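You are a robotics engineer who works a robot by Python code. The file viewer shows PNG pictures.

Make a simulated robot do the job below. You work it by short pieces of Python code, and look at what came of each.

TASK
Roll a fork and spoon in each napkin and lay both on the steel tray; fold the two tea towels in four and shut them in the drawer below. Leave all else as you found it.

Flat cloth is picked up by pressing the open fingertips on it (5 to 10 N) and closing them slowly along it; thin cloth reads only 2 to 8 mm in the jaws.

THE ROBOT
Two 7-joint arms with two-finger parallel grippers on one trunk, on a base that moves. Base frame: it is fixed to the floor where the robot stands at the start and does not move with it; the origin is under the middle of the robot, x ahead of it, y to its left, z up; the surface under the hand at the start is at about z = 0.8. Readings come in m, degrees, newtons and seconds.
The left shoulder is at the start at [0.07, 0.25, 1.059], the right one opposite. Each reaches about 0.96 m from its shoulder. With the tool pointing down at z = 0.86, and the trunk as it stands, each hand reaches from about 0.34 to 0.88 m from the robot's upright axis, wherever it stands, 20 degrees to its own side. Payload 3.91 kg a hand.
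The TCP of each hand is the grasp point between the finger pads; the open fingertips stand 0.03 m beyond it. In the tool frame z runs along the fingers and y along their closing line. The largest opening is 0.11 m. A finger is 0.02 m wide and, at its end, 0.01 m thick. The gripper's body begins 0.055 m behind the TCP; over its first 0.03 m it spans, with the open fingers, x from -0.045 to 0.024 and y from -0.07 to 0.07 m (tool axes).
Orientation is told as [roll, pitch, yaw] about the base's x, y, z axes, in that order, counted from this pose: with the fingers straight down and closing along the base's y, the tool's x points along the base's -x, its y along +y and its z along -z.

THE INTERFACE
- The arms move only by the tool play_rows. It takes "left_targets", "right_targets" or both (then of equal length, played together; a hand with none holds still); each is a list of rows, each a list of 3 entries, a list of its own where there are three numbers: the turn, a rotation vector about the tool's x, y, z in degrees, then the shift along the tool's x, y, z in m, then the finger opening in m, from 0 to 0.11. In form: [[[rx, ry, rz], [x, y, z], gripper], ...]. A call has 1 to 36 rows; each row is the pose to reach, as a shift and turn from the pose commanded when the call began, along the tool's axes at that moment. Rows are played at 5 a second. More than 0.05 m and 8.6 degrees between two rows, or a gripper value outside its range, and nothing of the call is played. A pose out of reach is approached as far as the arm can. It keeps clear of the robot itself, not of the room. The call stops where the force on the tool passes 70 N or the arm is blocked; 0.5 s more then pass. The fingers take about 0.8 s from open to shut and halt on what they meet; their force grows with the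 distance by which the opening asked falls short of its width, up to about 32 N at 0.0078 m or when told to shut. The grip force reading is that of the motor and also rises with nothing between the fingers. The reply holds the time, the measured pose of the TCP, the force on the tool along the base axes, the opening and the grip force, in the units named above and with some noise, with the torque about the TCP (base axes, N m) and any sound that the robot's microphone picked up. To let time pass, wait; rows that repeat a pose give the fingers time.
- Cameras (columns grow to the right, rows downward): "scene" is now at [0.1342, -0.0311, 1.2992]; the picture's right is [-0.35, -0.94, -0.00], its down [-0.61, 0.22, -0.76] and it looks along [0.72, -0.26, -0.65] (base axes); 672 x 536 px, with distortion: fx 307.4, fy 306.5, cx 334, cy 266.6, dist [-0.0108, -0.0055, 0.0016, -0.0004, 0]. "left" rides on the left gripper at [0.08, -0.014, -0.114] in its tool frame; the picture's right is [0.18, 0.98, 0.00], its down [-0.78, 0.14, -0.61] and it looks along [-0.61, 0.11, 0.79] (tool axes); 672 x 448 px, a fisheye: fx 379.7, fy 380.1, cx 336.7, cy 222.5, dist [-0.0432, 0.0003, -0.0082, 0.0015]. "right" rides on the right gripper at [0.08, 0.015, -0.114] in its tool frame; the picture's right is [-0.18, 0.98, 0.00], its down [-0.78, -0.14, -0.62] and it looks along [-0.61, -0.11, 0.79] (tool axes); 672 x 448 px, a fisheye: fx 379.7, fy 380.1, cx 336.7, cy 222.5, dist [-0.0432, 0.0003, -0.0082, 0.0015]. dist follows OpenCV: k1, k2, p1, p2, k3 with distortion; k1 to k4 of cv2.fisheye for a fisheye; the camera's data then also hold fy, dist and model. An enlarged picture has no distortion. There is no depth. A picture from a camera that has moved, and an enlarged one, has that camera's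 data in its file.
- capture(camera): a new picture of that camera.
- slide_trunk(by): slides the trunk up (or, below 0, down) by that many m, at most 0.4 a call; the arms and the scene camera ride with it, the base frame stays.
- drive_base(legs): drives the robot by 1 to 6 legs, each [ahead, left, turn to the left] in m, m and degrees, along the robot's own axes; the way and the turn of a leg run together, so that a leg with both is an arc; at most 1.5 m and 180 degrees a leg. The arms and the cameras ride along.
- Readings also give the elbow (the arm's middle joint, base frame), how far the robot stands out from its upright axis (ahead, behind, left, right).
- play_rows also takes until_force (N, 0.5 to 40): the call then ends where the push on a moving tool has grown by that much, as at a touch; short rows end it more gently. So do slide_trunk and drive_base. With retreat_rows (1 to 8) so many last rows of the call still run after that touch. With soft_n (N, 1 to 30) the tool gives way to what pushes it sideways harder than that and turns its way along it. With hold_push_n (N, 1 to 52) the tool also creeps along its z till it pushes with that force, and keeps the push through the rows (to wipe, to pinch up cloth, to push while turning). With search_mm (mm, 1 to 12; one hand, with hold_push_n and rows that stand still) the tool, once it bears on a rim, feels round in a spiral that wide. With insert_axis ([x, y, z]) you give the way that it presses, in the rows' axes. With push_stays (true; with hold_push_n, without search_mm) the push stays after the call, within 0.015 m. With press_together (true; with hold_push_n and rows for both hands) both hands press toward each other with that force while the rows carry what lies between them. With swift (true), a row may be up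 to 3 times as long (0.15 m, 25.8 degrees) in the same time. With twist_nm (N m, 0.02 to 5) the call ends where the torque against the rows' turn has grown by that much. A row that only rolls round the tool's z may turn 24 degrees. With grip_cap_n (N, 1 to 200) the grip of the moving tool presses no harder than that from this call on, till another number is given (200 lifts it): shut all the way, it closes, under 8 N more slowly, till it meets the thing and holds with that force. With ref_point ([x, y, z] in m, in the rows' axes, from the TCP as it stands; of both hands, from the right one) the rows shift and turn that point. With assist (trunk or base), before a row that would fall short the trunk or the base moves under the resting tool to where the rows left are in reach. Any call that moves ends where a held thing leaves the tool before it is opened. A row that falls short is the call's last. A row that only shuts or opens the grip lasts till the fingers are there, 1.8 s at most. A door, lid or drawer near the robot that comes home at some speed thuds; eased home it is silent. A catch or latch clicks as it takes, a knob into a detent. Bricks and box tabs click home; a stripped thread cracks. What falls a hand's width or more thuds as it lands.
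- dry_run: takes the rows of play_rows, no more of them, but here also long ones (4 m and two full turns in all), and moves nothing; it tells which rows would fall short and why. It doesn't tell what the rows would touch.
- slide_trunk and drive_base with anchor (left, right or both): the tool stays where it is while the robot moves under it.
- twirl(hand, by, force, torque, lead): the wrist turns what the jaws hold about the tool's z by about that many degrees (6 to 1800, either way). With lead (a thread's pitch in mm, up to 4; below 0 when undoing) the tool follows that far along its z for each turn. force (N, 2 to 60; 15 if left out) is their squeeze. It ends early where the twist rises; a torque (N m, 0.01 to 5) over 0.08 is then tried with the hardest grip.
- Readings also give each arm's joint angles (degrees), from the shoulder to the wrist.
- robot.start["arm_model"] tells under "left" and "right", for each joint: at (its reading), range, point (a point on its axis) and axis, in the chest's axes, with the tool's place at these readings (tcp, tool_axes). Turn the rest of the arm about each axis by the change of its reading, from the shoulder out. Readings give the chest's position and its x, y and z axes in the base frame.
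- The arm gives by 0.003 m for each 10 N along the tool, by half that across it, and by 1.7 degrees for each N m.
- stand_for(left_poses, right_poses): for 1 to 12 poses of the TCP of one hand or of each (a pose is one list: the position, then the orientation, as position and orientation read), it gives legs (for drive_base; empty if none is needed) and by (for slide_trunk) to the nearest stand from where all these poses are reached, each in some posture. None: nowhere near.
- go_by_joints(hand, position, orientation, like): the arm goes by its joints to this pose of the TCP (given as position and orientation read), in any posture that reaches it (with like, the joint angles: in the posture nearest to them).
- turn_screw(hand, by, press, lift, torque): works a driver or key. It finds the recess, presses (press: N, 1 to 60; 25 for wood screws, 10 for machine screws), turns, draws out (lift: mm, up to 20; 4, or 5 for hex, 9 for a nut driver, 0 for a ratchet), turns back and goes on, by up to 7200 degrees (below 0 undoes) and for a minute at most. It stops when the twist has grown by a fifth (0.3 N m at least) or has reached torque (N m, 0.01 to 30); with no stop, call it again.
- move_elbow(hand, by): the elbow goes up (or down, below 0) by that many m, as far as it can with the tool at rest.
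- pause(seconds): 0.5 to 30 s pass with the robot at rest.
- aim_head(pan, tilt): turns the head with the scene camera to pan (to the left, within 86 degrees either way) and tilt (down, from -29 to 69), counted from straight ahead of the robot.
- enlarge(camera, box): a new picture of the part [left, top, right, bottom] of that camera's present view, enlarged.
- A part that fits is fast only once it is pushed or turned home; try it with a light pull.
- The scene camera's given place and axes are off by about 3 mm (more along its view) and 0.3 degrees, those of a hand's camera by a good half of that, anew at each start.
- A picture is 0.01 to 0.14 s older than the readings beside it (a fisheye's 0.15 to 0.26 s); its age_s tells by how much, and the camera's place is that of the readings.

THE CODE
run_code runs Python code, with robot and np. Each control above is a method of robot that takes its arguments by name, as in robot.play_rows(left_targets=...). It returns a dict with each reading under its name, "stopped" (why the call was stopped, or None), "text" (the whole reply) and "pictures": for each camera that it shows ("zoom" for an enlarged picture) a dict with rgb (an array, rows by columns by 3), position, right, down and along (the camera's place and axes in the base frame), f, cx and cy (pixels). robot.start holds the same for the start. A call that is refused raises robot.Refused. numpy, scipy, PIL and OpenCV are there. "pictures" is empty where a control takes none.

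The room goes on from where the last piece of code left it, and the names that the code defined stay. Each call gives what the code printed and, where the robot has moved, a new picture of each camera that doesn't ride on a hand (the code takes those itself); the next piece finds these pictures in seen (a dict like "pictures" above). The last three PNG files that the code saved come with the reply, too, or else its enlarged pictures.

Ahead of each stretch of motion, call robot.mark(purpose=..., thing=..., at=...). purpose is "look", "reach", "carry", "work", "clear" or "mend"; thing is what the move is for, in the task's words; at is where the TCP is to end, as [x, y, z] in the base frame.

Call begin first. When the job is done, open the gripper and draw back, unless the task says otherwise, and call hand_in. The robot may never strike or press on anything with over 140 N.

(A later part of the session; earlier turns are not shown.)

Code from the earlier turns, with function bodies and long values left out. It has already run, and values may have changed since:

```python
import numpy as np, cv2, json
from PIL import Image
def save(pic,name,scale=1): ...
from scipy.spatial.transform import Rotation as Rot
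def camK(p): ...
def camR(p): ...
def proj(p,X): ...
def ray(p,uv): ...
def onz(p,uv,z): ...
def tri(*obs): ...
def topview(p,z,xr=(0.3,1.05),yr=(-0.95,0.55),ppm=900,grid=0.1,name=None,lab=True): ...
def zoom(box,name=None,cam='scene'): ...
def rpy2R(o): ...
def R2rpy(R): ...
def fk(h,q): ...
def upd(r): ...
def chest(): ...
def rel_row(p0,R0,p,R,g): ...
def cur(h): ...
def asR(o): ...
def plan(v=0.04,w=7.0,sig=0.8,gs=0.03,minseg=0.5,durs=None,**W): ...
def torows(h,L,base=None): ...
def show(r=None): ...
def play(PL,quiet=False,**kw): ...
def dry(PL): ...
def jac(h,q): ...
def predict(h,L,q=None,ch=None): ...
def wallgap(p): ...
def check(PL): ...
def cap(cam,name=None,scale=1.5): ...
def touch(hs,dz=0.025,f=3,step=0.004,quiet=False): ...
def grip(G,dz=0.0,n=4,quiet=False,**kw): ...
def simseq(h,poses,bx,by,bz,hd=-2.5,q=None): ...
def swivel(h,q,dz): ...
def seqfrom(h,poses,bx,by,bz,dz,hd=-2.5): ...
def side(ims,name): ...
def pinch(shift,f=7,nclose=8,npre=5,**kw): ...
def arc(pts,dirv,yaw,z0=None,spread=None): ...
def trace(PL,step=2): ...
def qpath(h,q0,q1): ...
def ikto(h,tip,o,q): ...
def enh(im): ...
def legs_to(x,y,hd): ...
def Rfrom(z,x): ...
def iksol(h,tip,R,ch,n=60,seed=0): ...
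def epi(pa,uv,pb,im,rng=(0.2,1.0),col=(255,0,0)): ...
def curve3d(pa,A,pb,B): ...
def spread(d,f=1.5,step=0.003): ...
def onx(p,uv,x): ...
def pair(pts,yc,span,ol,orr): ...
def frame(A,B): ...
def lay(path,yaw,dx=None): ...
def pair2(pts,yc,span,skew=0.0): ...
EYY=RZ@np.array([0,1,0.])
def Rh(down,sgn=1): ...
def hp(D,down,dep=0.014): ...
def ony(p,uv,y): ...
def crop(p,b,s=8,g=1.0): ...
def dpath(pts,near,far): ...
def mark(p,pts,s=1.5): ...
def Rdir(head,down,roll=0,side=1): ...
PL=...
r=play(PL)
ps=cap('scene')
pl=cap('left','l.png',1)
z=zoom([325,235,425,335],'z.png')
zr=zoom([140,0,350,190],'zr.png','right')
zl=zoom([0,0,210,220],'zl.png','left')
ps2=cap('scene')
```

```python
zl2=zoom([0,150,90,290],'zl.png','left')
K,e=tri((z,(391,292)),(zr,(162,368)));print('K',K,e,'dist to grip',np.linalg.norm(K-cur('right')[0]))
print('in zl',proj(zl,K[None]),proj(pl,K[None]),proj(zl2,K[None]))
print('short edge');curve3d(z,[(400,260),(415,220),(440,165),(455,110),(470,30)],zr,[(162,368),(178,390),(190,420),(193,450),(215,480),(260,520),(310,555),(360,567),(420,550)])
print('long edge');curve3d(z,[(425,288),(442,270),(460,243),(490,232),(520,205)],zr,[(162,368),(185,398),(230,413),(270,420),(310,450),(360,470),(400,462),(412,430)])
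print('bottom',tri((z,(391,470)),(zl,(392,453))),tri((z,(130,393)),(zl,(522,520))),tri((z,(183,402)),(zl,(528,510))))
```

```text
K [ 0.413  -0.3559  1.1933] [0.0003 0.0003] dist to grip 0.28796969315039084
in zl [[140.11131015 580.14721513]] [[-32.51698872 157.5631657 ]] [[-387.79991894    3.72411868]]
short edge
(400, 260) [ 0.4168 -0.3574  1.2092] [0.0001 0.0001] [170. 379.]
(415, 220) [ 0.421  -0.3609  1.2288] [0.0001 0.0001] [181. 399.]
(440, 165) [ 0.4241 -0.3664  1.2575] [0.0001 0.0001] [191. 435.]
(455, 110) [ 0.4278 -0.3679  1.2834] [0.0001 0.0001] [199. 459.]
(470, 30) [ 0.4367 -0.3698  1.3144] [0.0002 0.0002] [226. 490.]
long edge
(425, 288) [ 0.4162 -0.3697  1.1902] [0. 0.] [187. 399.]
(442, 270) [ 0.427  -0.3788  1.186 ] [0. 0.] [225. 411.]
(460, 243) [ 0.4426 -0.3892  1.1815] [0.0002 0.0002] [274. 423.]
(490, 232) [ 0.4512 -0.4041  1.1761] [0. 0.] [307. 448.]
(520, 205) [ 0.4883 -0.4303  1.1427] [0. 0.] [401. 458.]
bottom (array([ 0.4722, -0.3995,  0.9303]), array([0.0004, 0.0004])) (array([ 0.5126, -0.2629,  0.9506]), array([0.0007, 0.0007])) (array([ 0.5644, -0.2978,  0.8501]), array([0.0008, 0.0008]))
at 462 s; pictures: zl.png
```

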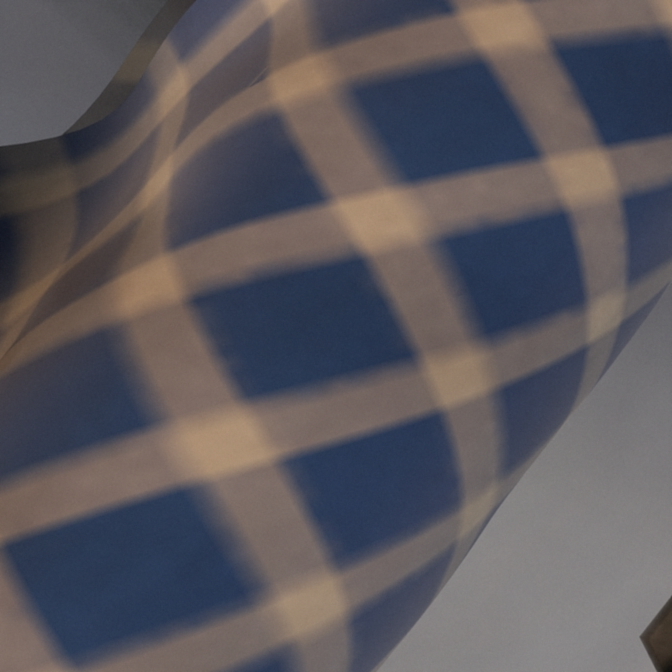

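```python
dK=np.array([0.52,-0.84,-0.15]);dK/=np.linalg.norm(dK)
RK=Rfrom(dK,np.array([-0.22,0.14,-0.97]))
G=np.array([0.4266,-0.376,1.200])
print(RK.round(2).T,R2rpy(RK))
PL=plan(left=[(G-dK*0.065,RK,0.05)],v=0.035,w=8)
check(PL);trace(PL,3)
PLb=plan(left=[(G-dK*0.065,RK,0.05),(G,RK,0.05),([0.36,-0.16,1.33],[0,0,-90],0),([0.33,-0.09,1.36],[10,0,-92],0)],v=0.04,w=8);trace(PLb,4)
```

```text
[[-0.17  0.07 -0.98]
 [ 0.84  0.54 -0.11]
 [ 0.52 -0.84 -0.15]] [-36.72816984 -79.20509953 -21.02080556]
left 13 rows; end q [ 54.  37. -98. 125. -35. -37.  96.] elbow [0.3   0.23  1.296] min wall gap (centre) 0.149 err 0.0001
every row is in reach
left 0 [ 0.379 -0.084  1.196] [ -1. -21.  -1.] q [ 76.  48. -94. 139.  51. -88.  94.] elb [0.31 0.29 1.42] gap 0.149
left 3 [ 0.383 -0.142  1.199] [ -9. -34.  -9.] q [ 72.  45. -97. 142.  32. -80.  93.] elb [0.31 0.28 1.4 ] gap 0.161
left 6 [ 0.387 -0.212  1.203] [-19. -51. -16.] q [  66.   43. -101.  140.    6.  -67.   90.] elb [0.31 0.26 1.36] gap 0.175
left 9 [ 0.391 -0.282  1.207] [-28. -69. -21.] q [  59.   39. -101.  132.  -20.  -49.   91.] elb [0.31 0.25 1.32] gap 0.193
left 12 [ 0.393 -0.321  1.21 ] [-37. -79. -21.] q [ 54.  37. -98. 125. -35. -37.  96.] elb [0.3  0.23 1.3 ] gap 0.209
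left 12 [ 0.393 -0.321  1.21 ] [-37. -79. -21.] q [ 54.  37. -98. 125. -35. -37.  96.] elb [0.3  0.23 1.3 ] gap 0.209
left 0 [ 0.38  -0.084  1.196] [ -1. -21.  -1.] q [ 76.  48. -94. 139.  51. -88.  94.] elb [0.31 0.29 1.42] gap 0.149
left 4 [ 0.384 -0.167  1.201] [-13. -40. -11.] q [ 70.  44. -99. 142.  22. -76.  92.] elb [0.31 0.27 1.39] gap 0.166
left 8 [ 0.389 -0.262  1.206] [-25. -64. -20.] q [  61.   40. -102.  135.  -12.  -54.   90.] elb [0.31 0.25 1.34] gap 0.187
left 12 [ 0.417 -0.358  1.205] [-30. -78. -29.] q [ 57.  31. -99. 119. -29. -37.  94.] elb [0.33 0.19 1.3 ] gap 0.245
left 16 [ 0.404 -0.303  1.244] [  2. -55. -68.] q [  96.   31. -120.  129.   16.  -33.   78.] elb [0.38 0.19 1.52] gap 0.242
left 20 [ 0.381 -0.227  1.29 ] [  4. -25. -81.] q [ 146.    1. -153.  130.   57.    5.   66.] elb [0.26 0.01 1.82] gap 0.434
left 24 [ 0.352 -0.143  1.337] [  3.  -1. -90.] q [ 168.  -27. -167.  130.   42.   35.   78.] elb [ 0.1  -0.17  1.84] gap 0.616
left 27 [ 0.33 -0.09  1.36] [ 10.   0. -92.] q [ 176.  -21. -169.  140.   40.   27.   70.] elb [ 0.06 -0.13  1.87] gap 0.578
at 462 s; pictures: scene
```

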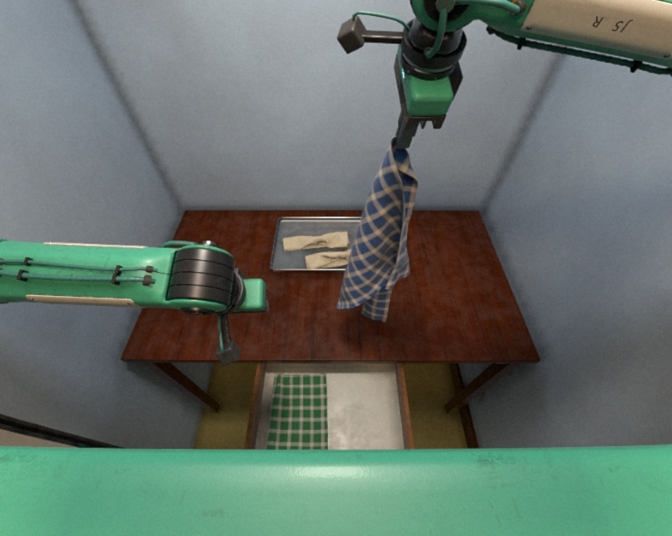

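```python
robot.mark(purpose='reach',thing='blue tea towel',at=list(map(float,G-dK*0.03)))
r=play(PL)
pl=cap('left');Image.fromarray(mark(pl,[K,G],1.5)).save('l.png')
z=zoom([325,235,425,335],'z.png')
zr=zoom([140,0,350,190],'zr.png','right')
```

```text
stopped: None | t 465.2
left tip [ 0.3933 -0.3216  1.2099] rpy [-36.1, -79.2, -21.6] F [-0.3, 0.8, 2.1] open 0.0512 gf 0.1 
    q [54.0, 36.7, -98.7, 125.5, -35.4, -37.6, 95.3] elbow [0.2982, 0.2292, 1.2978]
right tip [ 0.5175 -0.3621  1.4611] rpy [18.2, 0.0, -89.6] F [-0.8, -0.9, -0.6] open 0.0022 gf 31.8 
    q [115.1, 34.0, -94.1, 106.5, -84.4, 87.3, -20.7] elbow [0.2989, -0.702, 1.6402]
base [-0.0645, -0.2294, -2.9] chest [-0.0556, -0.2282, 1.4957] out [0.61, 0.29, 0.54, 0.53]
{"left joints allow a turn about the tool's z of": [310.0, -210.0]}
at 465 s; pictures: scene, l.png, z.png, zr.png
```

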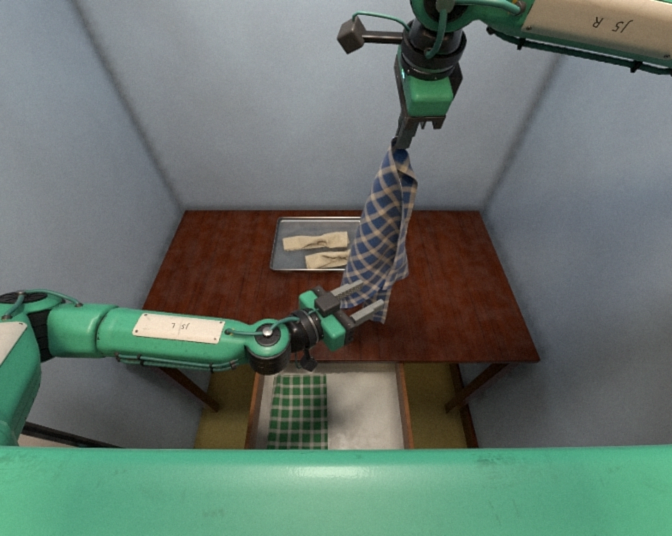

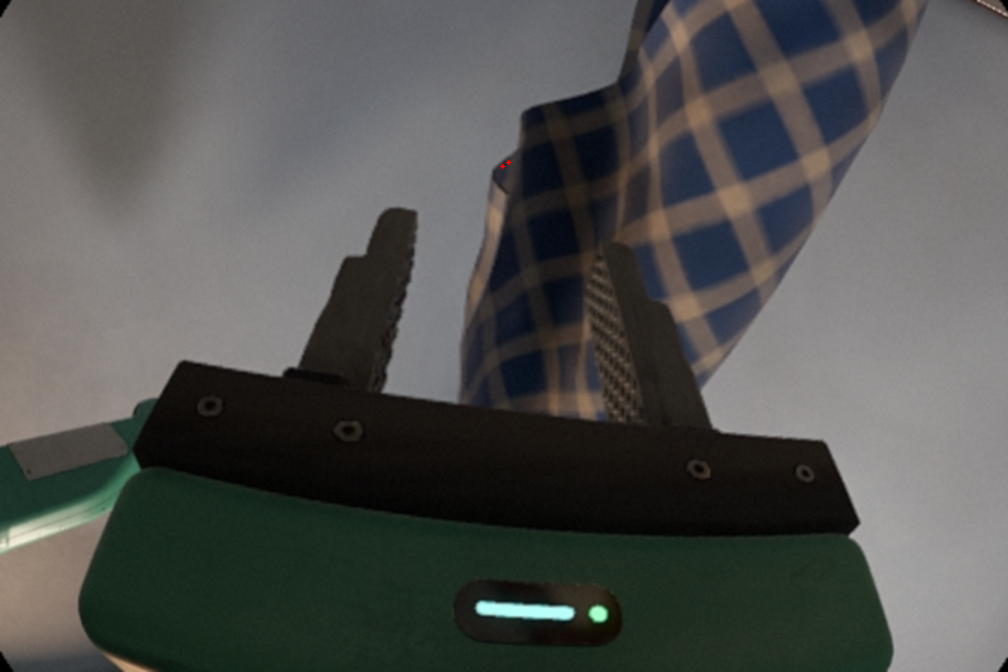

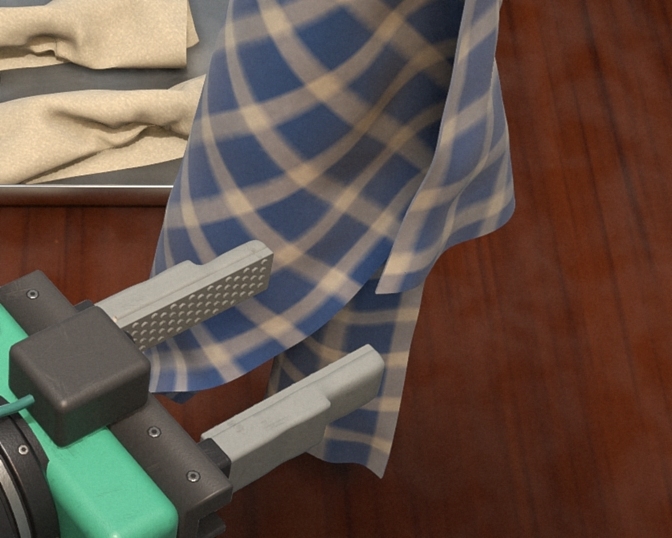

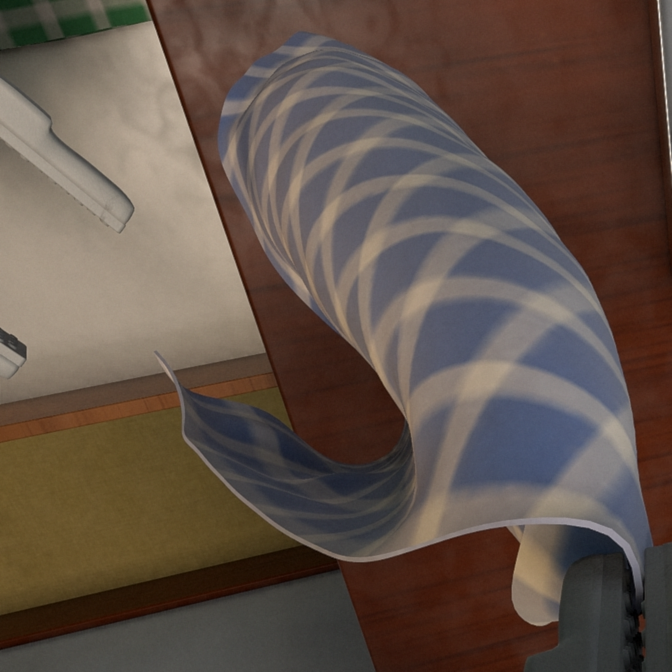

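```python
K2,e=tri((z,(378,293)),(zr,(156,351)));print(K2,e)
t,R=cur('left')
f1=t+R[:,1]*0.0256-R[:,0]*0.01;f2=t-R[:,1]*0.0256-R[:,0]*0.01
print('model tips',f1.round(4),f2.round(4),proj(z,np.array([f1,f2])).round(0),proj(zr,np.array([f1,f2])).round(0))
F1,e1=tri((z,(271,250)),(zr,(122,233)));F2,e2=tri((z,(366,345)),(zr,(27,348)));print(F1,e1,F2,e2)
off=((f1-F1)+(f2-F2))/2;print('offset',off.round(4))
Kl=K2+off;print('corner in tool frame',(R.T@(Kl-t)).round(4))
```

```text
[ 0.4129 -0.3505  1.1927] [0.0005 0.0005]
model tips [ 0.4165 -0.3085  1.2169] [ 0.3737 -0.3361  1.2225] [[271. 254.]
 [363. 341.]] [[ 99. 236.]
 [ 10. 357.]]
[ 0.4227 -0.3097  1.2104] [0.0001 0.0001] [ 0.3774 -0.3373  1.2136] [0.0015 0.0015]
offset [-0.005   0.0012  0.0077]
corner in tool frame [ 0.0049 -0.0017  0.0323]
at 465 s; pictures: none, as the robot has not moved
```

```python
t,R=cur('left');d=R@np.array([-0.006,0.0,0.053])
L=plan(left=[(t+d,None,0.04)],v=0.018,sig=0.5)['left']
L+=[(t+d,R,0.026),(t+d,R,0.014),(t+d,R,0.0),(t+d,R,0.0)]
r=play({'left':L})
pl=cap('left','l.png',1);z=zoom([345,255,425,335],'z.png')
OL=[12,0,-92.6];OR=[12,0,-92.6]
PL=plan(left=[([0.40,-0.25,1.25],Rfrom([0.3,-0.62,-0.72],[0.1,0.75,-0.62]),0),([0.352,-0.09,1.35],OL,0)],right=[([0.46,-0.37,1.42],[15,0,-91],0),([0.34,-0.37,1.35],OR,0)],v=0.028,w=7,sig=1.0)
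check(PL);trace(PL,3)
print([round(np.linalg.norm(a[0]-b[0]),3) for a,b in zip(PL['left'],PL['right'])])
```

```text
stopped: None | t 467.5
left tip [ 0.4225 -0.3669  1.2075] rpy [-35.9, -79.3, -21.8] F [-0.1, 1.0, 2.0] open 0.0019 gf 31.8 
    q [56.2, 29.5, -97.9, 118.4, -32.0, -37.3, 95.4] elbow [0.3241, 0.1849, 1.295]
right tip [ 0.5176 -0.3625  1.461 ] rpy [18.1, 0.0, -89.6] F [-0.6, -0.4, -0.7] open 0.0022 gf 32.6 
    q [115.1, 34.0, -94.1, 106.5, -84.4, 87.3, -20.6] elbow [0.2989, -0.702, 1.6402]
base [-0.0645, -0.2294, -2.9] chest [-0.0551, -0.2287, 1.496] out [0.61, 0.29, 0.5, 0.53]
{'left_mean force': [-0.2, 0.97, 2.0], 'right_mean force': [-0.63, -0.31, -0.75], "left joints allow a turn about the tool's z of": [320.0, -210.0]}
left 18 rows; end q [ 172.  -20. -170.  139.   42.   22.   67.] elbow [ 0.09  -0.125  1.864] min wall gap (centre) 0.226 err 0.0001
right 18 rows; end q [111.  40. -98. 137. -87.  84.   6.] elbow [ 0.287 -0.736  1.608] min wall gap (centre) 0.171 err 0.0
every row is in reach
left 0 [ 0.422 -0.364  1.208] [-31. -79. -27.] q [ 57.  30. -99. 118. -31. -37.  95.] elb [0.33 0.19 1.3 ] gap 0.252
left 3 [ 0.415 -0.33   1.221] [  8. -70. -71.] q [  74.   33. -109.  125.  -13.  -36.   84.] elb [0.36 0.21 1.4 ] gap 0.23
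left 6 [ 0.406 -0.284  1.238] [ 20. -52. -90.] q [  99.   32. -125.  130.    9.  -32.   72.] elb [0.38 0.2  1.54] gap 0.235
left 9 [ 0.394 -0.231  1.263] [ 20. -34. -96.] q [ 125.   23. -141.  134.   28.  -24.   64.] elb [0.34 0.15 1.7 ] gap 0.284
left 12 [ 0.374 -0.165  1.303] [ 16. -18. -94.] q [ 151.    6. -156.  138.   45.   -4.   62.] elb [0.23 0.04 1.84] gap 0.401
left 15 [ 0.356 -0.103  1.342] [ 13.  -3. -93.] q [ 169.  -17. -168.  139.   44.   19.   66.] elb [ 0.11 -0.1   1.87] gap 0.549
left 17 [ 0.352 -0.09   1.35 ] [ 12.   0. -93.] q [ 172.  -20. -170.  139.   42.   22.   67.] elb [ 0.09 -0.13  1.86] gap 0.573
right 0 [ 0.516 -0.363  1.46 ] [ 18.   0. -90.] q [115.  34. -94. 106. -84.  87. -21.] elb [ 0.3  -0.7   1.64] gap 0.206
right 3 [ 0.5   -0.365  1.448] [ 17.   0. -90.] q [114.  35. -95. 109. -84.  87. -19.] elb [ 0.3  -0.71  1.64] gap 0.2
right 6 [ 0.477 -0.368  1.432] [ 16.   0. -91.] q [114.  37. -95. 114. -84.  87. -15.] elb [ 0.29 -0.72  1.63] gap 0.191
right 9 [ 0.445 -0.37   1.411] [ 15.   0. -91.] q [113.  38. -96. 119. -84.  86. -11.] elb [ 0.29 -0.73  1.62] gap 0.182
right 12 [ 0.396 -0.37   1.383] [ 13.   0. -92.] q [112.  40. -96. 128. -85.  85.  -3.] elb [ 0.29 -0.73  1.62] gap 0.174
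right 15 [ 0.35  -0.37   1.356] [ 12.   0. -92.] q [111.  40. -98. 135. -86.  84.   4.] elb [ 0.29 -0.74  1.61] gap 0.171
right 17 [ 0.34 -0.37  1.35] [ 12.   0. -93.] q [111.  40. -98. 137. -87.  84.   6.] elb [ 0.29 -0.74  1.61] gap 0.172
[np.float64(0.269), np.float64(0.264), np.float64(0.255), np.float64(0.245), np.float64(0.236), np.float64(0.229), np.float64(0.223), np.float64(0.218), np.float64(0.214), np.float64(0.21), np.float64(0.209), np.float64(0.212), np.float64(0.221), np.float64(0.235), np.float64(0.251), np.float64(0.267), np.float64(0.277), np.float64(0.28)]
at 468 s; pictures: scene, l.png, z.png
```

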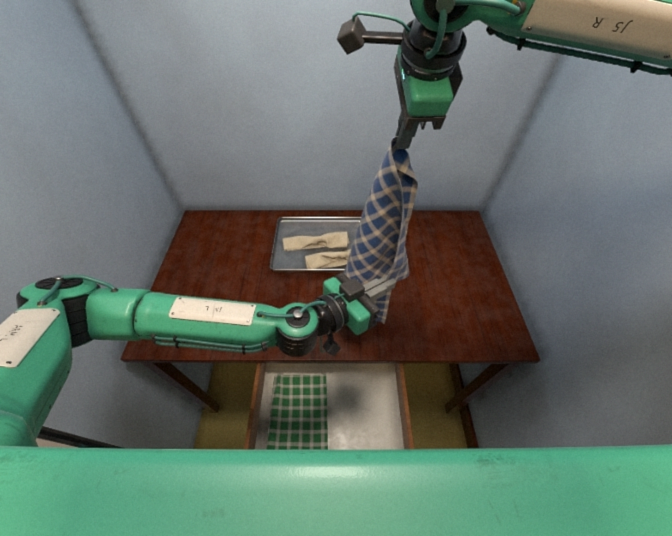

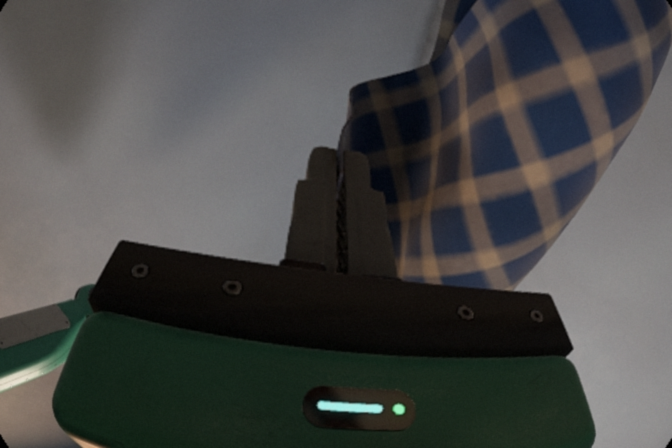

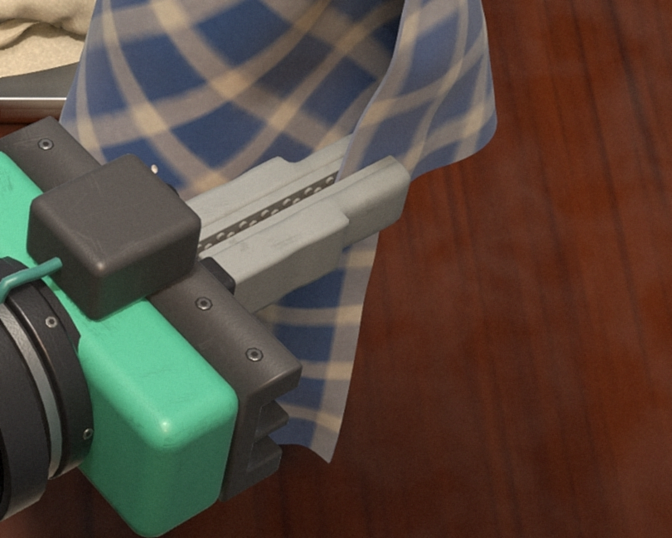

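```python
for mid,pm in(([0,-25,-10],[0.40,-0.20,1.24]),([0,-30,-35],[0.40,-0.20,1.24]),([-15,-35,-20],[0.42,-0.22,1.22])):
  for fin in([12,0,-92.6],[10,-8,-62]):
    PL=plan(left=[(pm,mid,0),([0.372,-0.09,1.35],fin,0)],right=[([0.46,-0.37,1.40],[15,0,-91],0),([0.36,-0.37,1.35],OR,0)],v=0.03,w=8,sig=1.0)
    res=predict('left',PL['left']);E=np.array([a[1] for a in res])
    print(mid,fin,len(res),res[-1][0].round(0),E[-1].round(2),min(wallgap(e) for e in E),max(round(np.linalg.norm(a[0]-b[0]),3) for a,b in zip(PL['left'],PL['right'])))
```

```text
[0, -25, -10] [12, 0, -92.6] 23 [ 99.  46. -86. 136.  90. -93.  -1.] [0.32 0.28 1.54] 0.156 0.28
[0, -25, -10] [10, -8, -62] 19 [ 96.  47. -83. 136.  88. -93.  30.] [0.32 0.29 1.53] 0.151 0.28
[0, -30, -35] [12, 0, -92.6] 18 [ 119.   45. -108.  136.   95.  -77.   -1.] [0.3  0.27 1.64] 0.165 0.28
[0, -30, -35] [10, -8, -62] 16 [ 116.   46. -105.  136.   93.  -78.   30.] [0.3  0.28 1.62] 0.155 0.28
[-15, -35, -20] [12, 0, -92.6] 19 [ 121.   44. -110.  136.   95.  -76.   -2.] [0.29 0.27 1.65] 0.167 0.28
[-15, -35, -20] [10, -8, -62] 16 [ 117.   46. -106.  136.   93.  -77.   30.] [0.3  0.28 1.62] 0.156 0.28
at 468 s; pictures: none, as the robot has not moved
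```

```python
OL=[10,0,-92.6];OR=[10,0,-92.6]
PL=plan(left=[([0.41,-0.20,1.25],[0,-28,-22],0),([0.362,-0.072,1.355],OL,0)],right=[([0.47,-0.36,1.42],[15,0,-91],0),([0.35,-0.345,1.355],OR,0)],v=0.028,w=8,sig=1.0)
check(PL);print(max(round(np.linalg.norm(a[0]-b[0]),3) for a,b in zip(PL['left'],PL['right'])))
robot.mark(purpose='work',thing='blue tea towel',at=[0.36,-0.07,1.385])
r=play(PL)
z=zoom([210,215,440,400],'z.png')
pl=cap('left');pr=cap('right');side([pl['rgb'],pr['rgb']],'h.png')
```

```text
left 21 rows; end q [109.  50. -95. 137.  95. -87.  -3.] elbow [0.296 0.299 1.582] min wall gap (centre) 0.14 err 0.0
right 21 rows; end q [111.  36. -97. 132. -84.  84.   6.] elbow [ 0.305 -0.711  1.614] min wall gap (centre) 0.192 err 0.0
every row is in reach
0.273
stopped: None | t 472.6
left tip [ 0.3606 -0.0719  1.3551] rpy [10.2, -0.1, -92.2] F [-0.4, -0.4, 0.8] open 0.0019 gf 32.1 
    q [108.7, 49.9, -94.6, 137.4, 95.0, -87.3, -2.4] elbow [0.2931, 0.299, 1.582]
right tip [ 0.3506 -0.3432  1.3551] rpy [9.9, 0.0, -92.7] F [-0.6, -0.1, -0.5] open 0.0022 gf 32.4 
    q [110.7, 35.3, -96.4, 132.4, -83.9, 84.0, 6.4] elbow [0.304, -0.7099, 1.613]
base [-0.0645, -0.2294, -2.9] chest [-0.0558, -0.2278, 1.4957] out [0.47, 0.29, 0.61, 0.54]
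{"left joints allow a turn about the tool's z of": [170.0, -170.0], "right joints allow a turn about the tool's z of": [170.0, -170.0]}
at 474 s; pictures: scene, z.png, h.png
```

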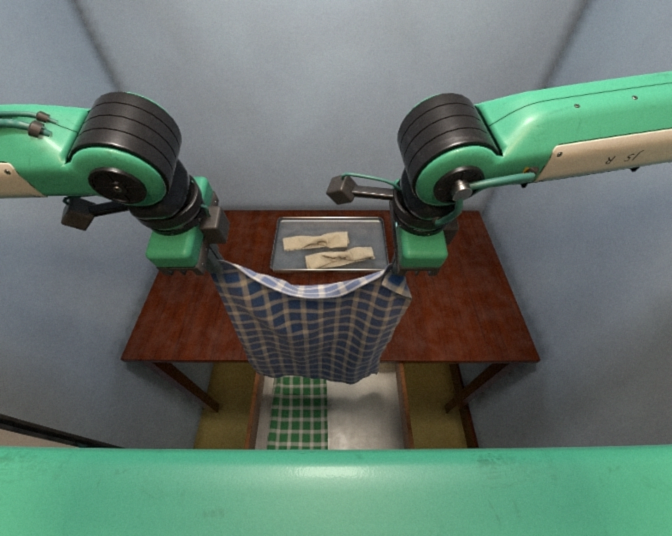

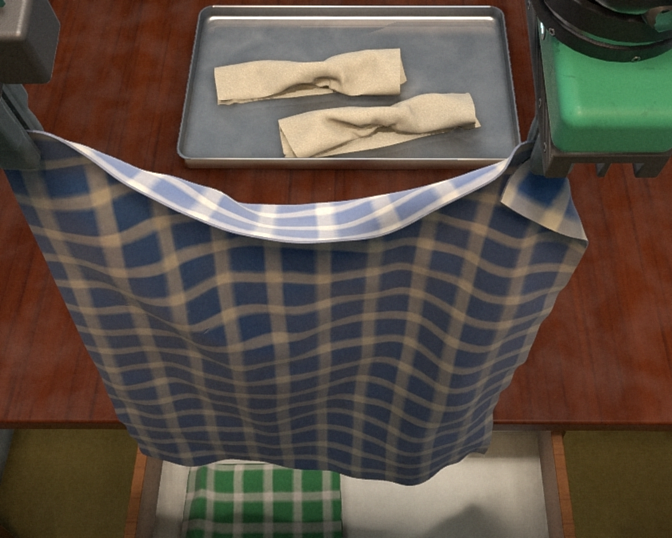

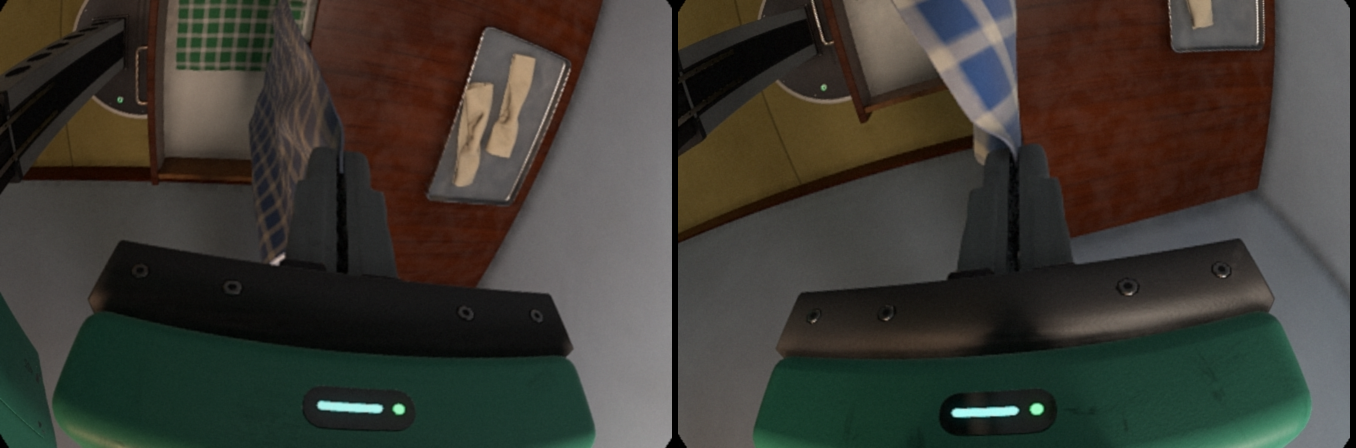

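```python
zl=zoom([225,0,365,150],'zl.png','left')
z2=zoom([240,320,400,395],'z2.png')
zr=zoom([150,0,370,170],'zr.png','right')
for uv in((143,455),(230,460),(310,470),(410,486),(487,453)):
    print(uv,[onz(z,uv,zz).round(3)[:2] for zz in(0.80,0.84,0.88)])
```

```text
(143, 455) [array([ 0.393, -0.023]), array([ 0.379, -0.032]), array([ 0.365, -0.041])]
(230, 460) [array([ 0.384, -0.113]), array([ 0.37 , -0.118]), array([ 0.356, -0.124])]
(310, 470) [array([ 0.369, -0.195]), array([ 0.356, -0.197]), array([ 0.343, -0.199])]
(410, 486) [array([ 0.349, -0.296]), array([ 0.337, -0.294]), array([ 0.324, -0.291])]
(487, 453) [array([ 0.378, -0.379]), array([ 0.365, -0.372]), array([ 0.351, -0.366])]
at 476 s; pictures: zl.png, z2.png, zr.png
```

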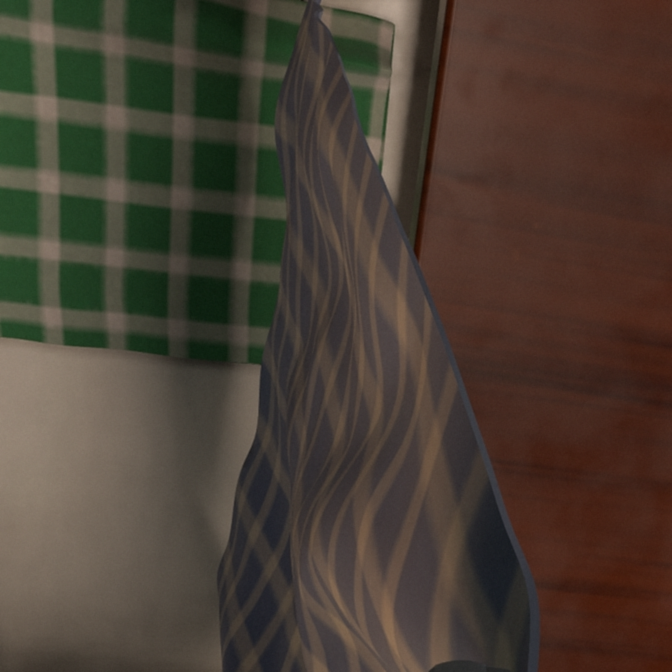

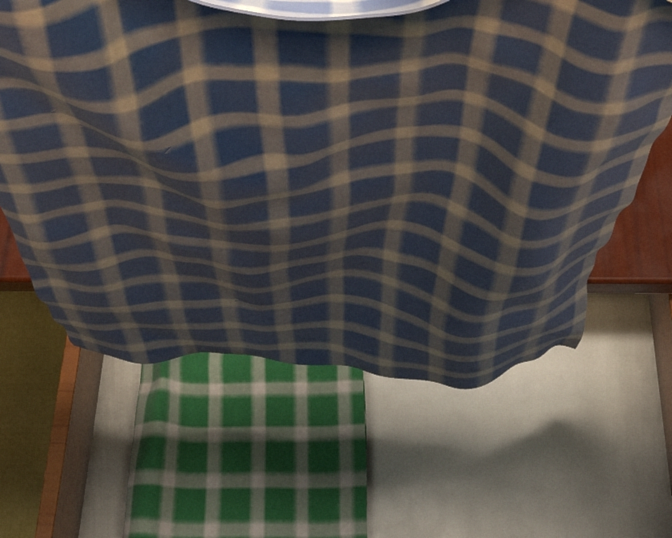

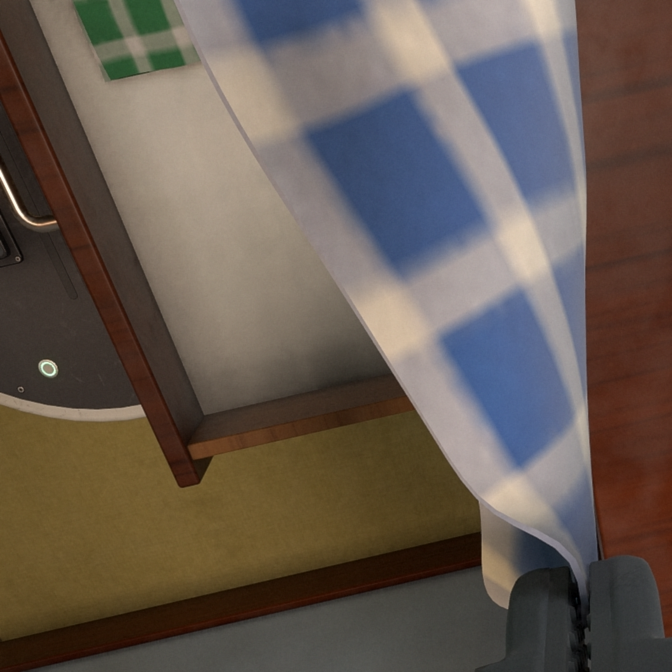

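```python
def pairB(pts,yl=-0.068,span=0.292):
    W={'left':[],'right':[]}
    for a in pts:
        x,zz,ol,orr=a[:4];dxr=a[4] if len(a)>4 else 0
        c=np.array([x,yl-0.0454*(x-0.45),zz])
        W['left'].append((c+[0.007,0,0],ol,0.0));W['right'].append((c-EYY*span+[0.007+dxr,0,0.004],orr,0.0))
    return W
OL=[8,0,-92.6];OR2=Rot.from_euler('y',-10,degrees=True).as_matrix()@rpy2R([0,0,-50])
PL=plan(**pairB([(0.35,1.27,OL,OR2),(0.44,1.258,OL,OR2),(0.535,1.243,OL,OR2)]),v=0.022,w=8)
check(PL)
r=play(PL)
z=zoom([240,200,420,380],'z.png')
topview(z,0.801,(0.36,0.66),(-0.46,-0.02),1800,0.05,'t.png');
```

```text
left 17 rows; end q [  95.   41. -102.  105.   84.  -77.  -25.] elbow [0.345 0.255 1.521] min wall gap (centre) 0.135 err 0.0
right 17 rows; end q [  98.   32. -105.  104.  -95.   74.  -60.] elbow [ 0.336 -0.691  1.541] min wall gap (centre) 0.19 err 0.0001
every row is in reach
stopped: None | t 479.5
left tip [ 0.541  -0.0726  1.2427] rpy [8.0, -0.2, -92.8] F [-0.6, -0.2, 1.3] open 0.0019 gf 32.4 
    q [96.3, 41.9, -102.8, 106.6, 84.5, -76.7, -24.7] elbow [0.3409, 0.2571, 1.5239]
right tip [ 0.5288 -0.3637  1.2474] rpy [7.8, -6.3, -50.8] F [-0.9, -0.2, -0.7] open 0.0022 gf 31.8 
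    q [98.7, 32.2, -105.2, 104.9, -95.3, 74.4, -58.7] elbow [0.333, -0.6943, 1.5419]
base [-0.0645, -0.2294, -2.9] chest [-0.0545, -0.2278, 1.4944] out [0.64, 0.29, 0.58, 0.52]
{"left joints allow a turn about the tool's z of": [140.0, -200.0], "right joints allow a turn about the tool's z of": [230.0, -110.0]}
at 480 s; pictures: scene, z.png, t.png
```

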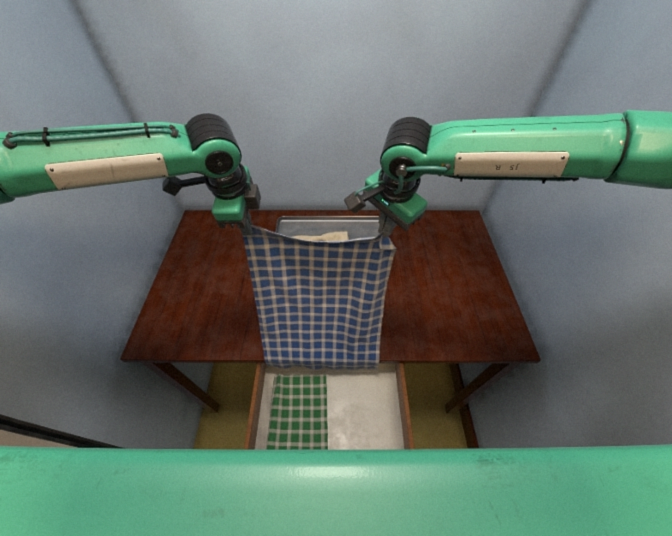

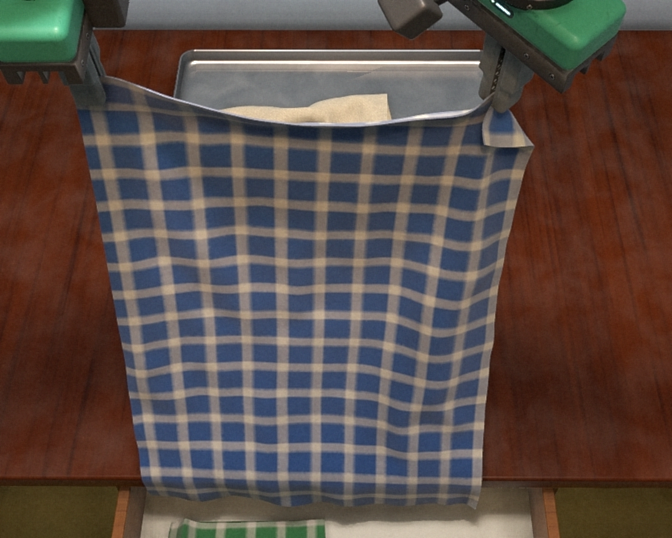

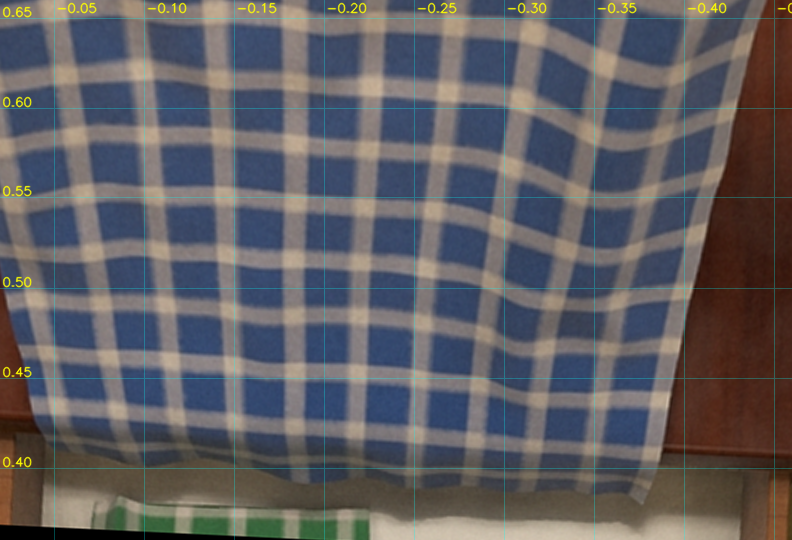

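```python
def pairB(pts,yl=-0.058,span=0.296):
    W={'left':[],'right':[]}
    for a in pts:
        x,zz,ol,orr,dzr,dxr=a
        c=np.array([x,yl-0.0454*(x-0.45),zz])
        W['left'].append((c+[0.007,0,0],ol,0.0));W['right'].append((c-EYY*span+[0.007+dxr,0,0.004+dzr],orr,0.0))
    return W
PL=plan(**pairB([(0.585,1.243,OL,OR2,0.016,0),(0.645,1.17,OL,OR2,0.016,0),(0.70,1.11,OL,OR2,0.016,0)]),v=[0.015,0.025,0.025],w=8)
check(PL)
robot.mark(purpose='work',thing='blue tea towel',at=[0.707,-0.07,1.14])
r=play(PL)
z=zoom([245,200,405,370],'z.png')
topview(z,0.801,(0.38,0.80),(-0.44,0.0),1800,0.05,'t.png');
```

```text
left 14 rows; end q [  83.   24. -103.   62.   86.  -66.  -49.] elbow [0.399 0.15  1.44 ] min wall gap (centre) 0.182 err 0.0001
right 14 rows; end q [  85.   16. -106.   62.  -93.   65.  -84.] elbow [ 0.383 -0.591  1.456] min wall gap (centre) 0.218 err 0.0001
every row is in reach
stopped: None | t 483.3
left tip [ 0.7072 -0.0695  1.1097] rpy [7.9, 0.3, -92.8] F [-0.4, -0.5, 0.6] open 0.0019 gf 31.8 
    q [83.0, 24.8, -103.7, 63.6, 85.7, -66.2, -48.8] elbow [0.395, 0.1508, 1.4438]
right tip [ 0.6934 -0.3646  1.1305] rpy [8.0, -6.6, -50.4] F [-0.7, 0.0, -0.7] open 0.0022 gf 32.1 
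    q [85.5, 17.0, -105.7, 63.7, -94.3, 65.3, -83.1] elbow [0.379, -0.597, 1.458]
base [-0.0645, -0.2294, -2.9] chest [-0.0534, -0.2279, 1.4939] out [0.81, 0.29, 0.48, 0.43]
{"left joints allow a turn about the tool's z of": [120.0, -220.0], "right joints allow a turn about the tool's z of": [260.0, -80.0]}
at 484 s; pictures: scene, z.png, t.png
```

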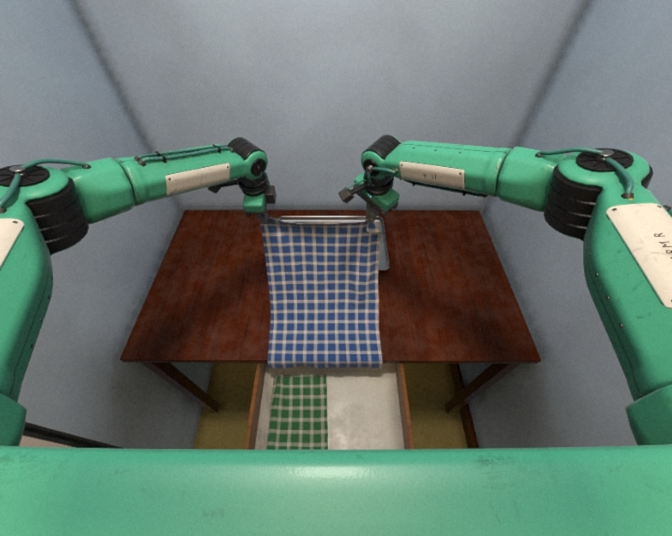

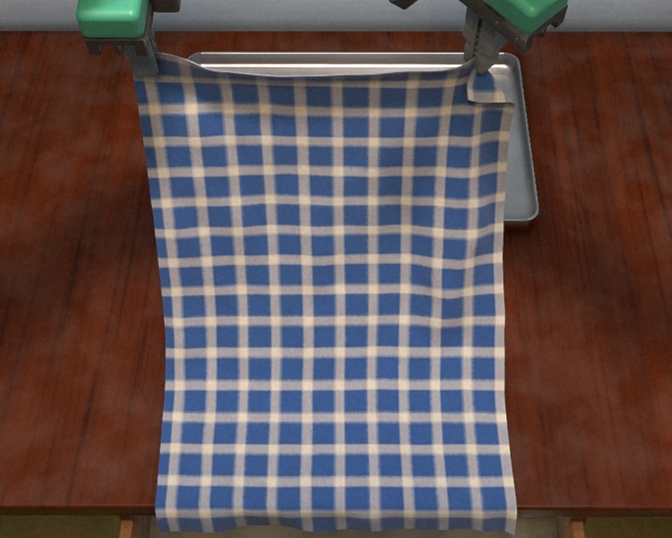

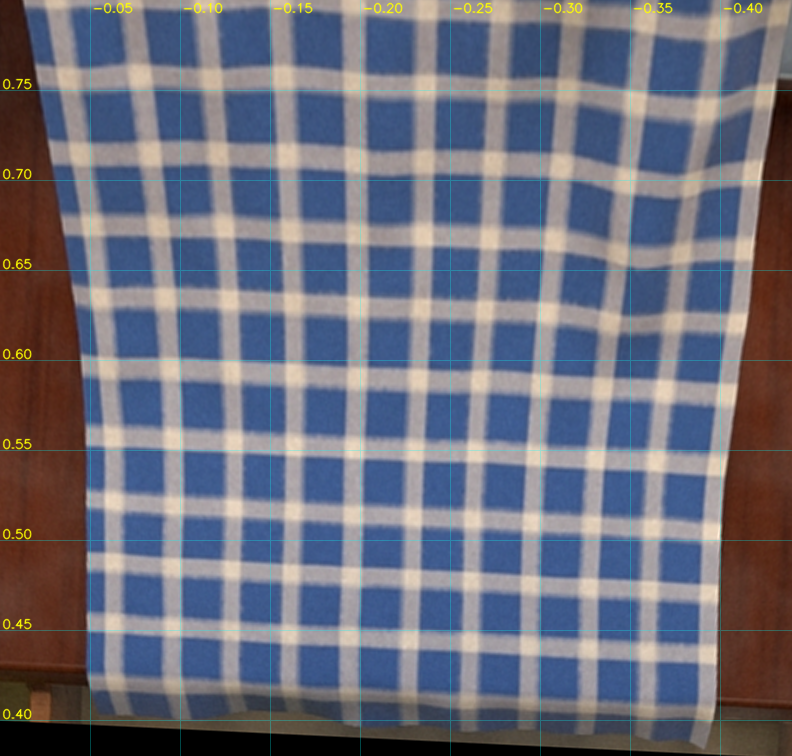

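```python
PL=plan(**pairB([(0.727,1.120,OL,OR2,0.016,0.003)]),v=0.01,w=8,sig=0.6)
print(dry(PL))
r=play(PL)
z=zoom([245,200,405,370],'z.png')
topview(z,0.801,(0.38,0.80),(-0.44,0.0),1800,0.05,'t.png');
```

```text
every row is in reach
stopped: None | t 485.8
left tip [ 0.7343 -0.0705  1.1203] rpy [7.8, -0.3, -92.2] F [-0.4, -0.4, 0.5] open 0.0019 gf 32.3 
    q [82.7, 21.8, -101.7, 55.9, 87.6, -67.6, -53.5] elbow [0.401, 0.131, 1.4421]
right tip [ 0.7243 -0.367   1.1392] rpy [7.5, -6.3, -50.4] F [-1.2, -0.2, -0.7] open 0.0022 gf 31.7 
    q [85.0, 13.1, -104.1, 53.9, -91.7, 67.1, -89.7] elbow [0.3861, -0.5708, 1.4549]
base [-0.0645, -0.2294, -2.9] chest [-0.053, -0.2283, 1.4939] out [0.83, 0.29, 0.46, 0.4]
{"left joints allow a turn about the tool's z of": [110.0, -220.0], "right joints allow a turn about the tool's z of": [260.0, -80.0]}
at 486 s; pictures: scene, z.png, t.png
```

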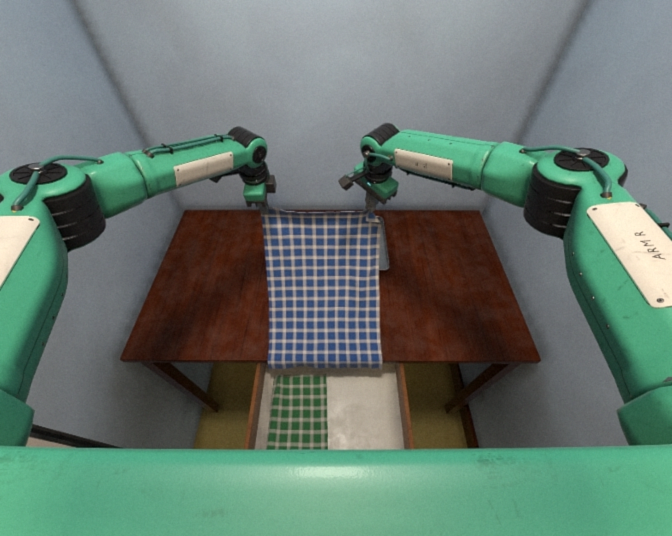

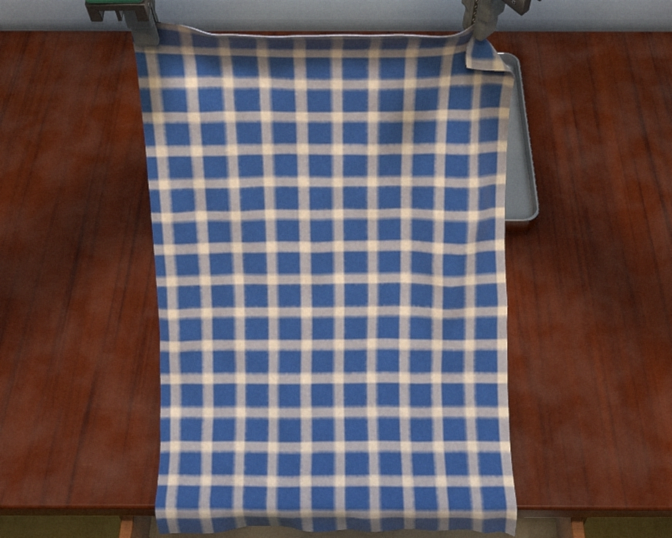

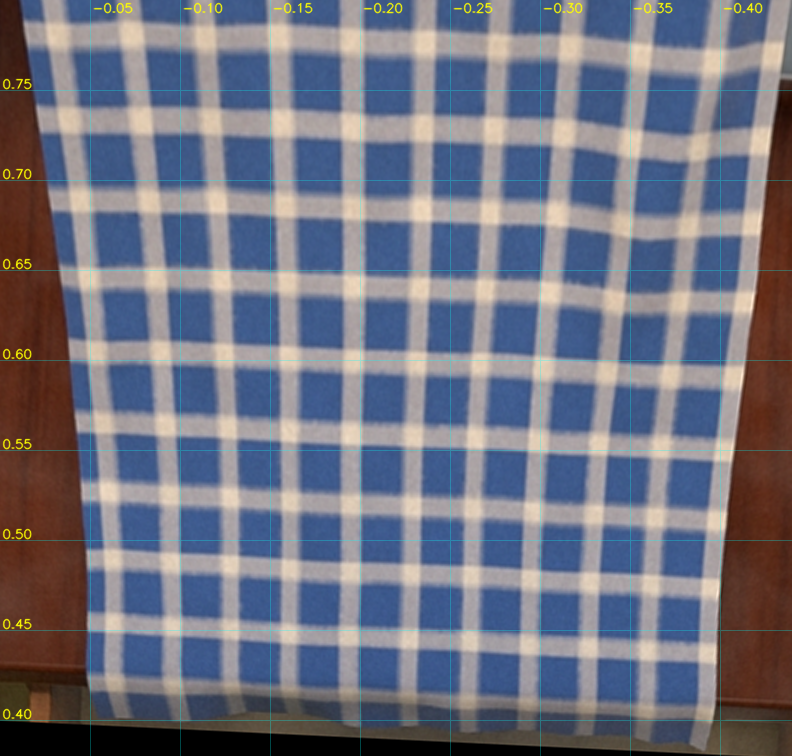

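```python
PL=plan(**pairB([(0.575,1.235,OL,OR2,0.016,0.0),(0.495,1.298,OL,OR2,0.016,0.0)]),v=[0.03,0.018],w=8,sig=0.8)
check(PL)
robot.mark(purpose='mend',thing='blue tea towel',at=[0.50,-0.06,1.328])
r=play(PL)
z=zoom([245,290,405,390],'z.png')
pl=cap('left','l.png',1)
topview(z,0.801,(0.36,0.60),(-0.44,0.0),1800,0.05,'t.png');
```

```text
left 15 rows; end q [ 101.   46. -100.  114.   89.  -82.  -22.] elbow [0.325 0.28  1.545] min wall gap (centre) 0.158 err 0.0001
right 15 rows; end q [ 105.   34. -101.  111.  -90.   80.  -55.] elbow [ 0.325 -0.702  1.577] min wall gap (centre) 0.207 err 0.0001
every row is in reach
stopped: None | t 489.9
left tip [ 0.5013 -0.0587  1.2969] rpy [8.3, 0.1, -92.9] F [-0.3, -1.2, 0.5] open 0.0019 gf 31.4 
    q [101.1, 46.5, -100.1, 114.7, 88.1, -81.8, -22.1] elbow [0.318, 0.2818, 1.548]
right tip [ 0.4888 -0.3554  1.3185] rpy [7.6, -6.3, -50.5] F [-0.6, 0.8, -0.6] open 0.0022 gf 31.9 
    q [104.7, 33.8, -101.0, 111.6, -89.4, 80.2, -55.1] elbow [0.321, -0.7029, 1.5788]
base [-0.0645, -0.2294, -2.9] chest [-0.0545, -0.2276, 1.4951] out [0.6, 0.29, 0.6, 0.53]
{"left joints allow a turn about the tool's z of": [150.0, -190.0], "right joints allow a turn about the tool's z of": [240.0, -110.0]}
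at 491 s; pictures: scene, z.png, l.png, t.png
```

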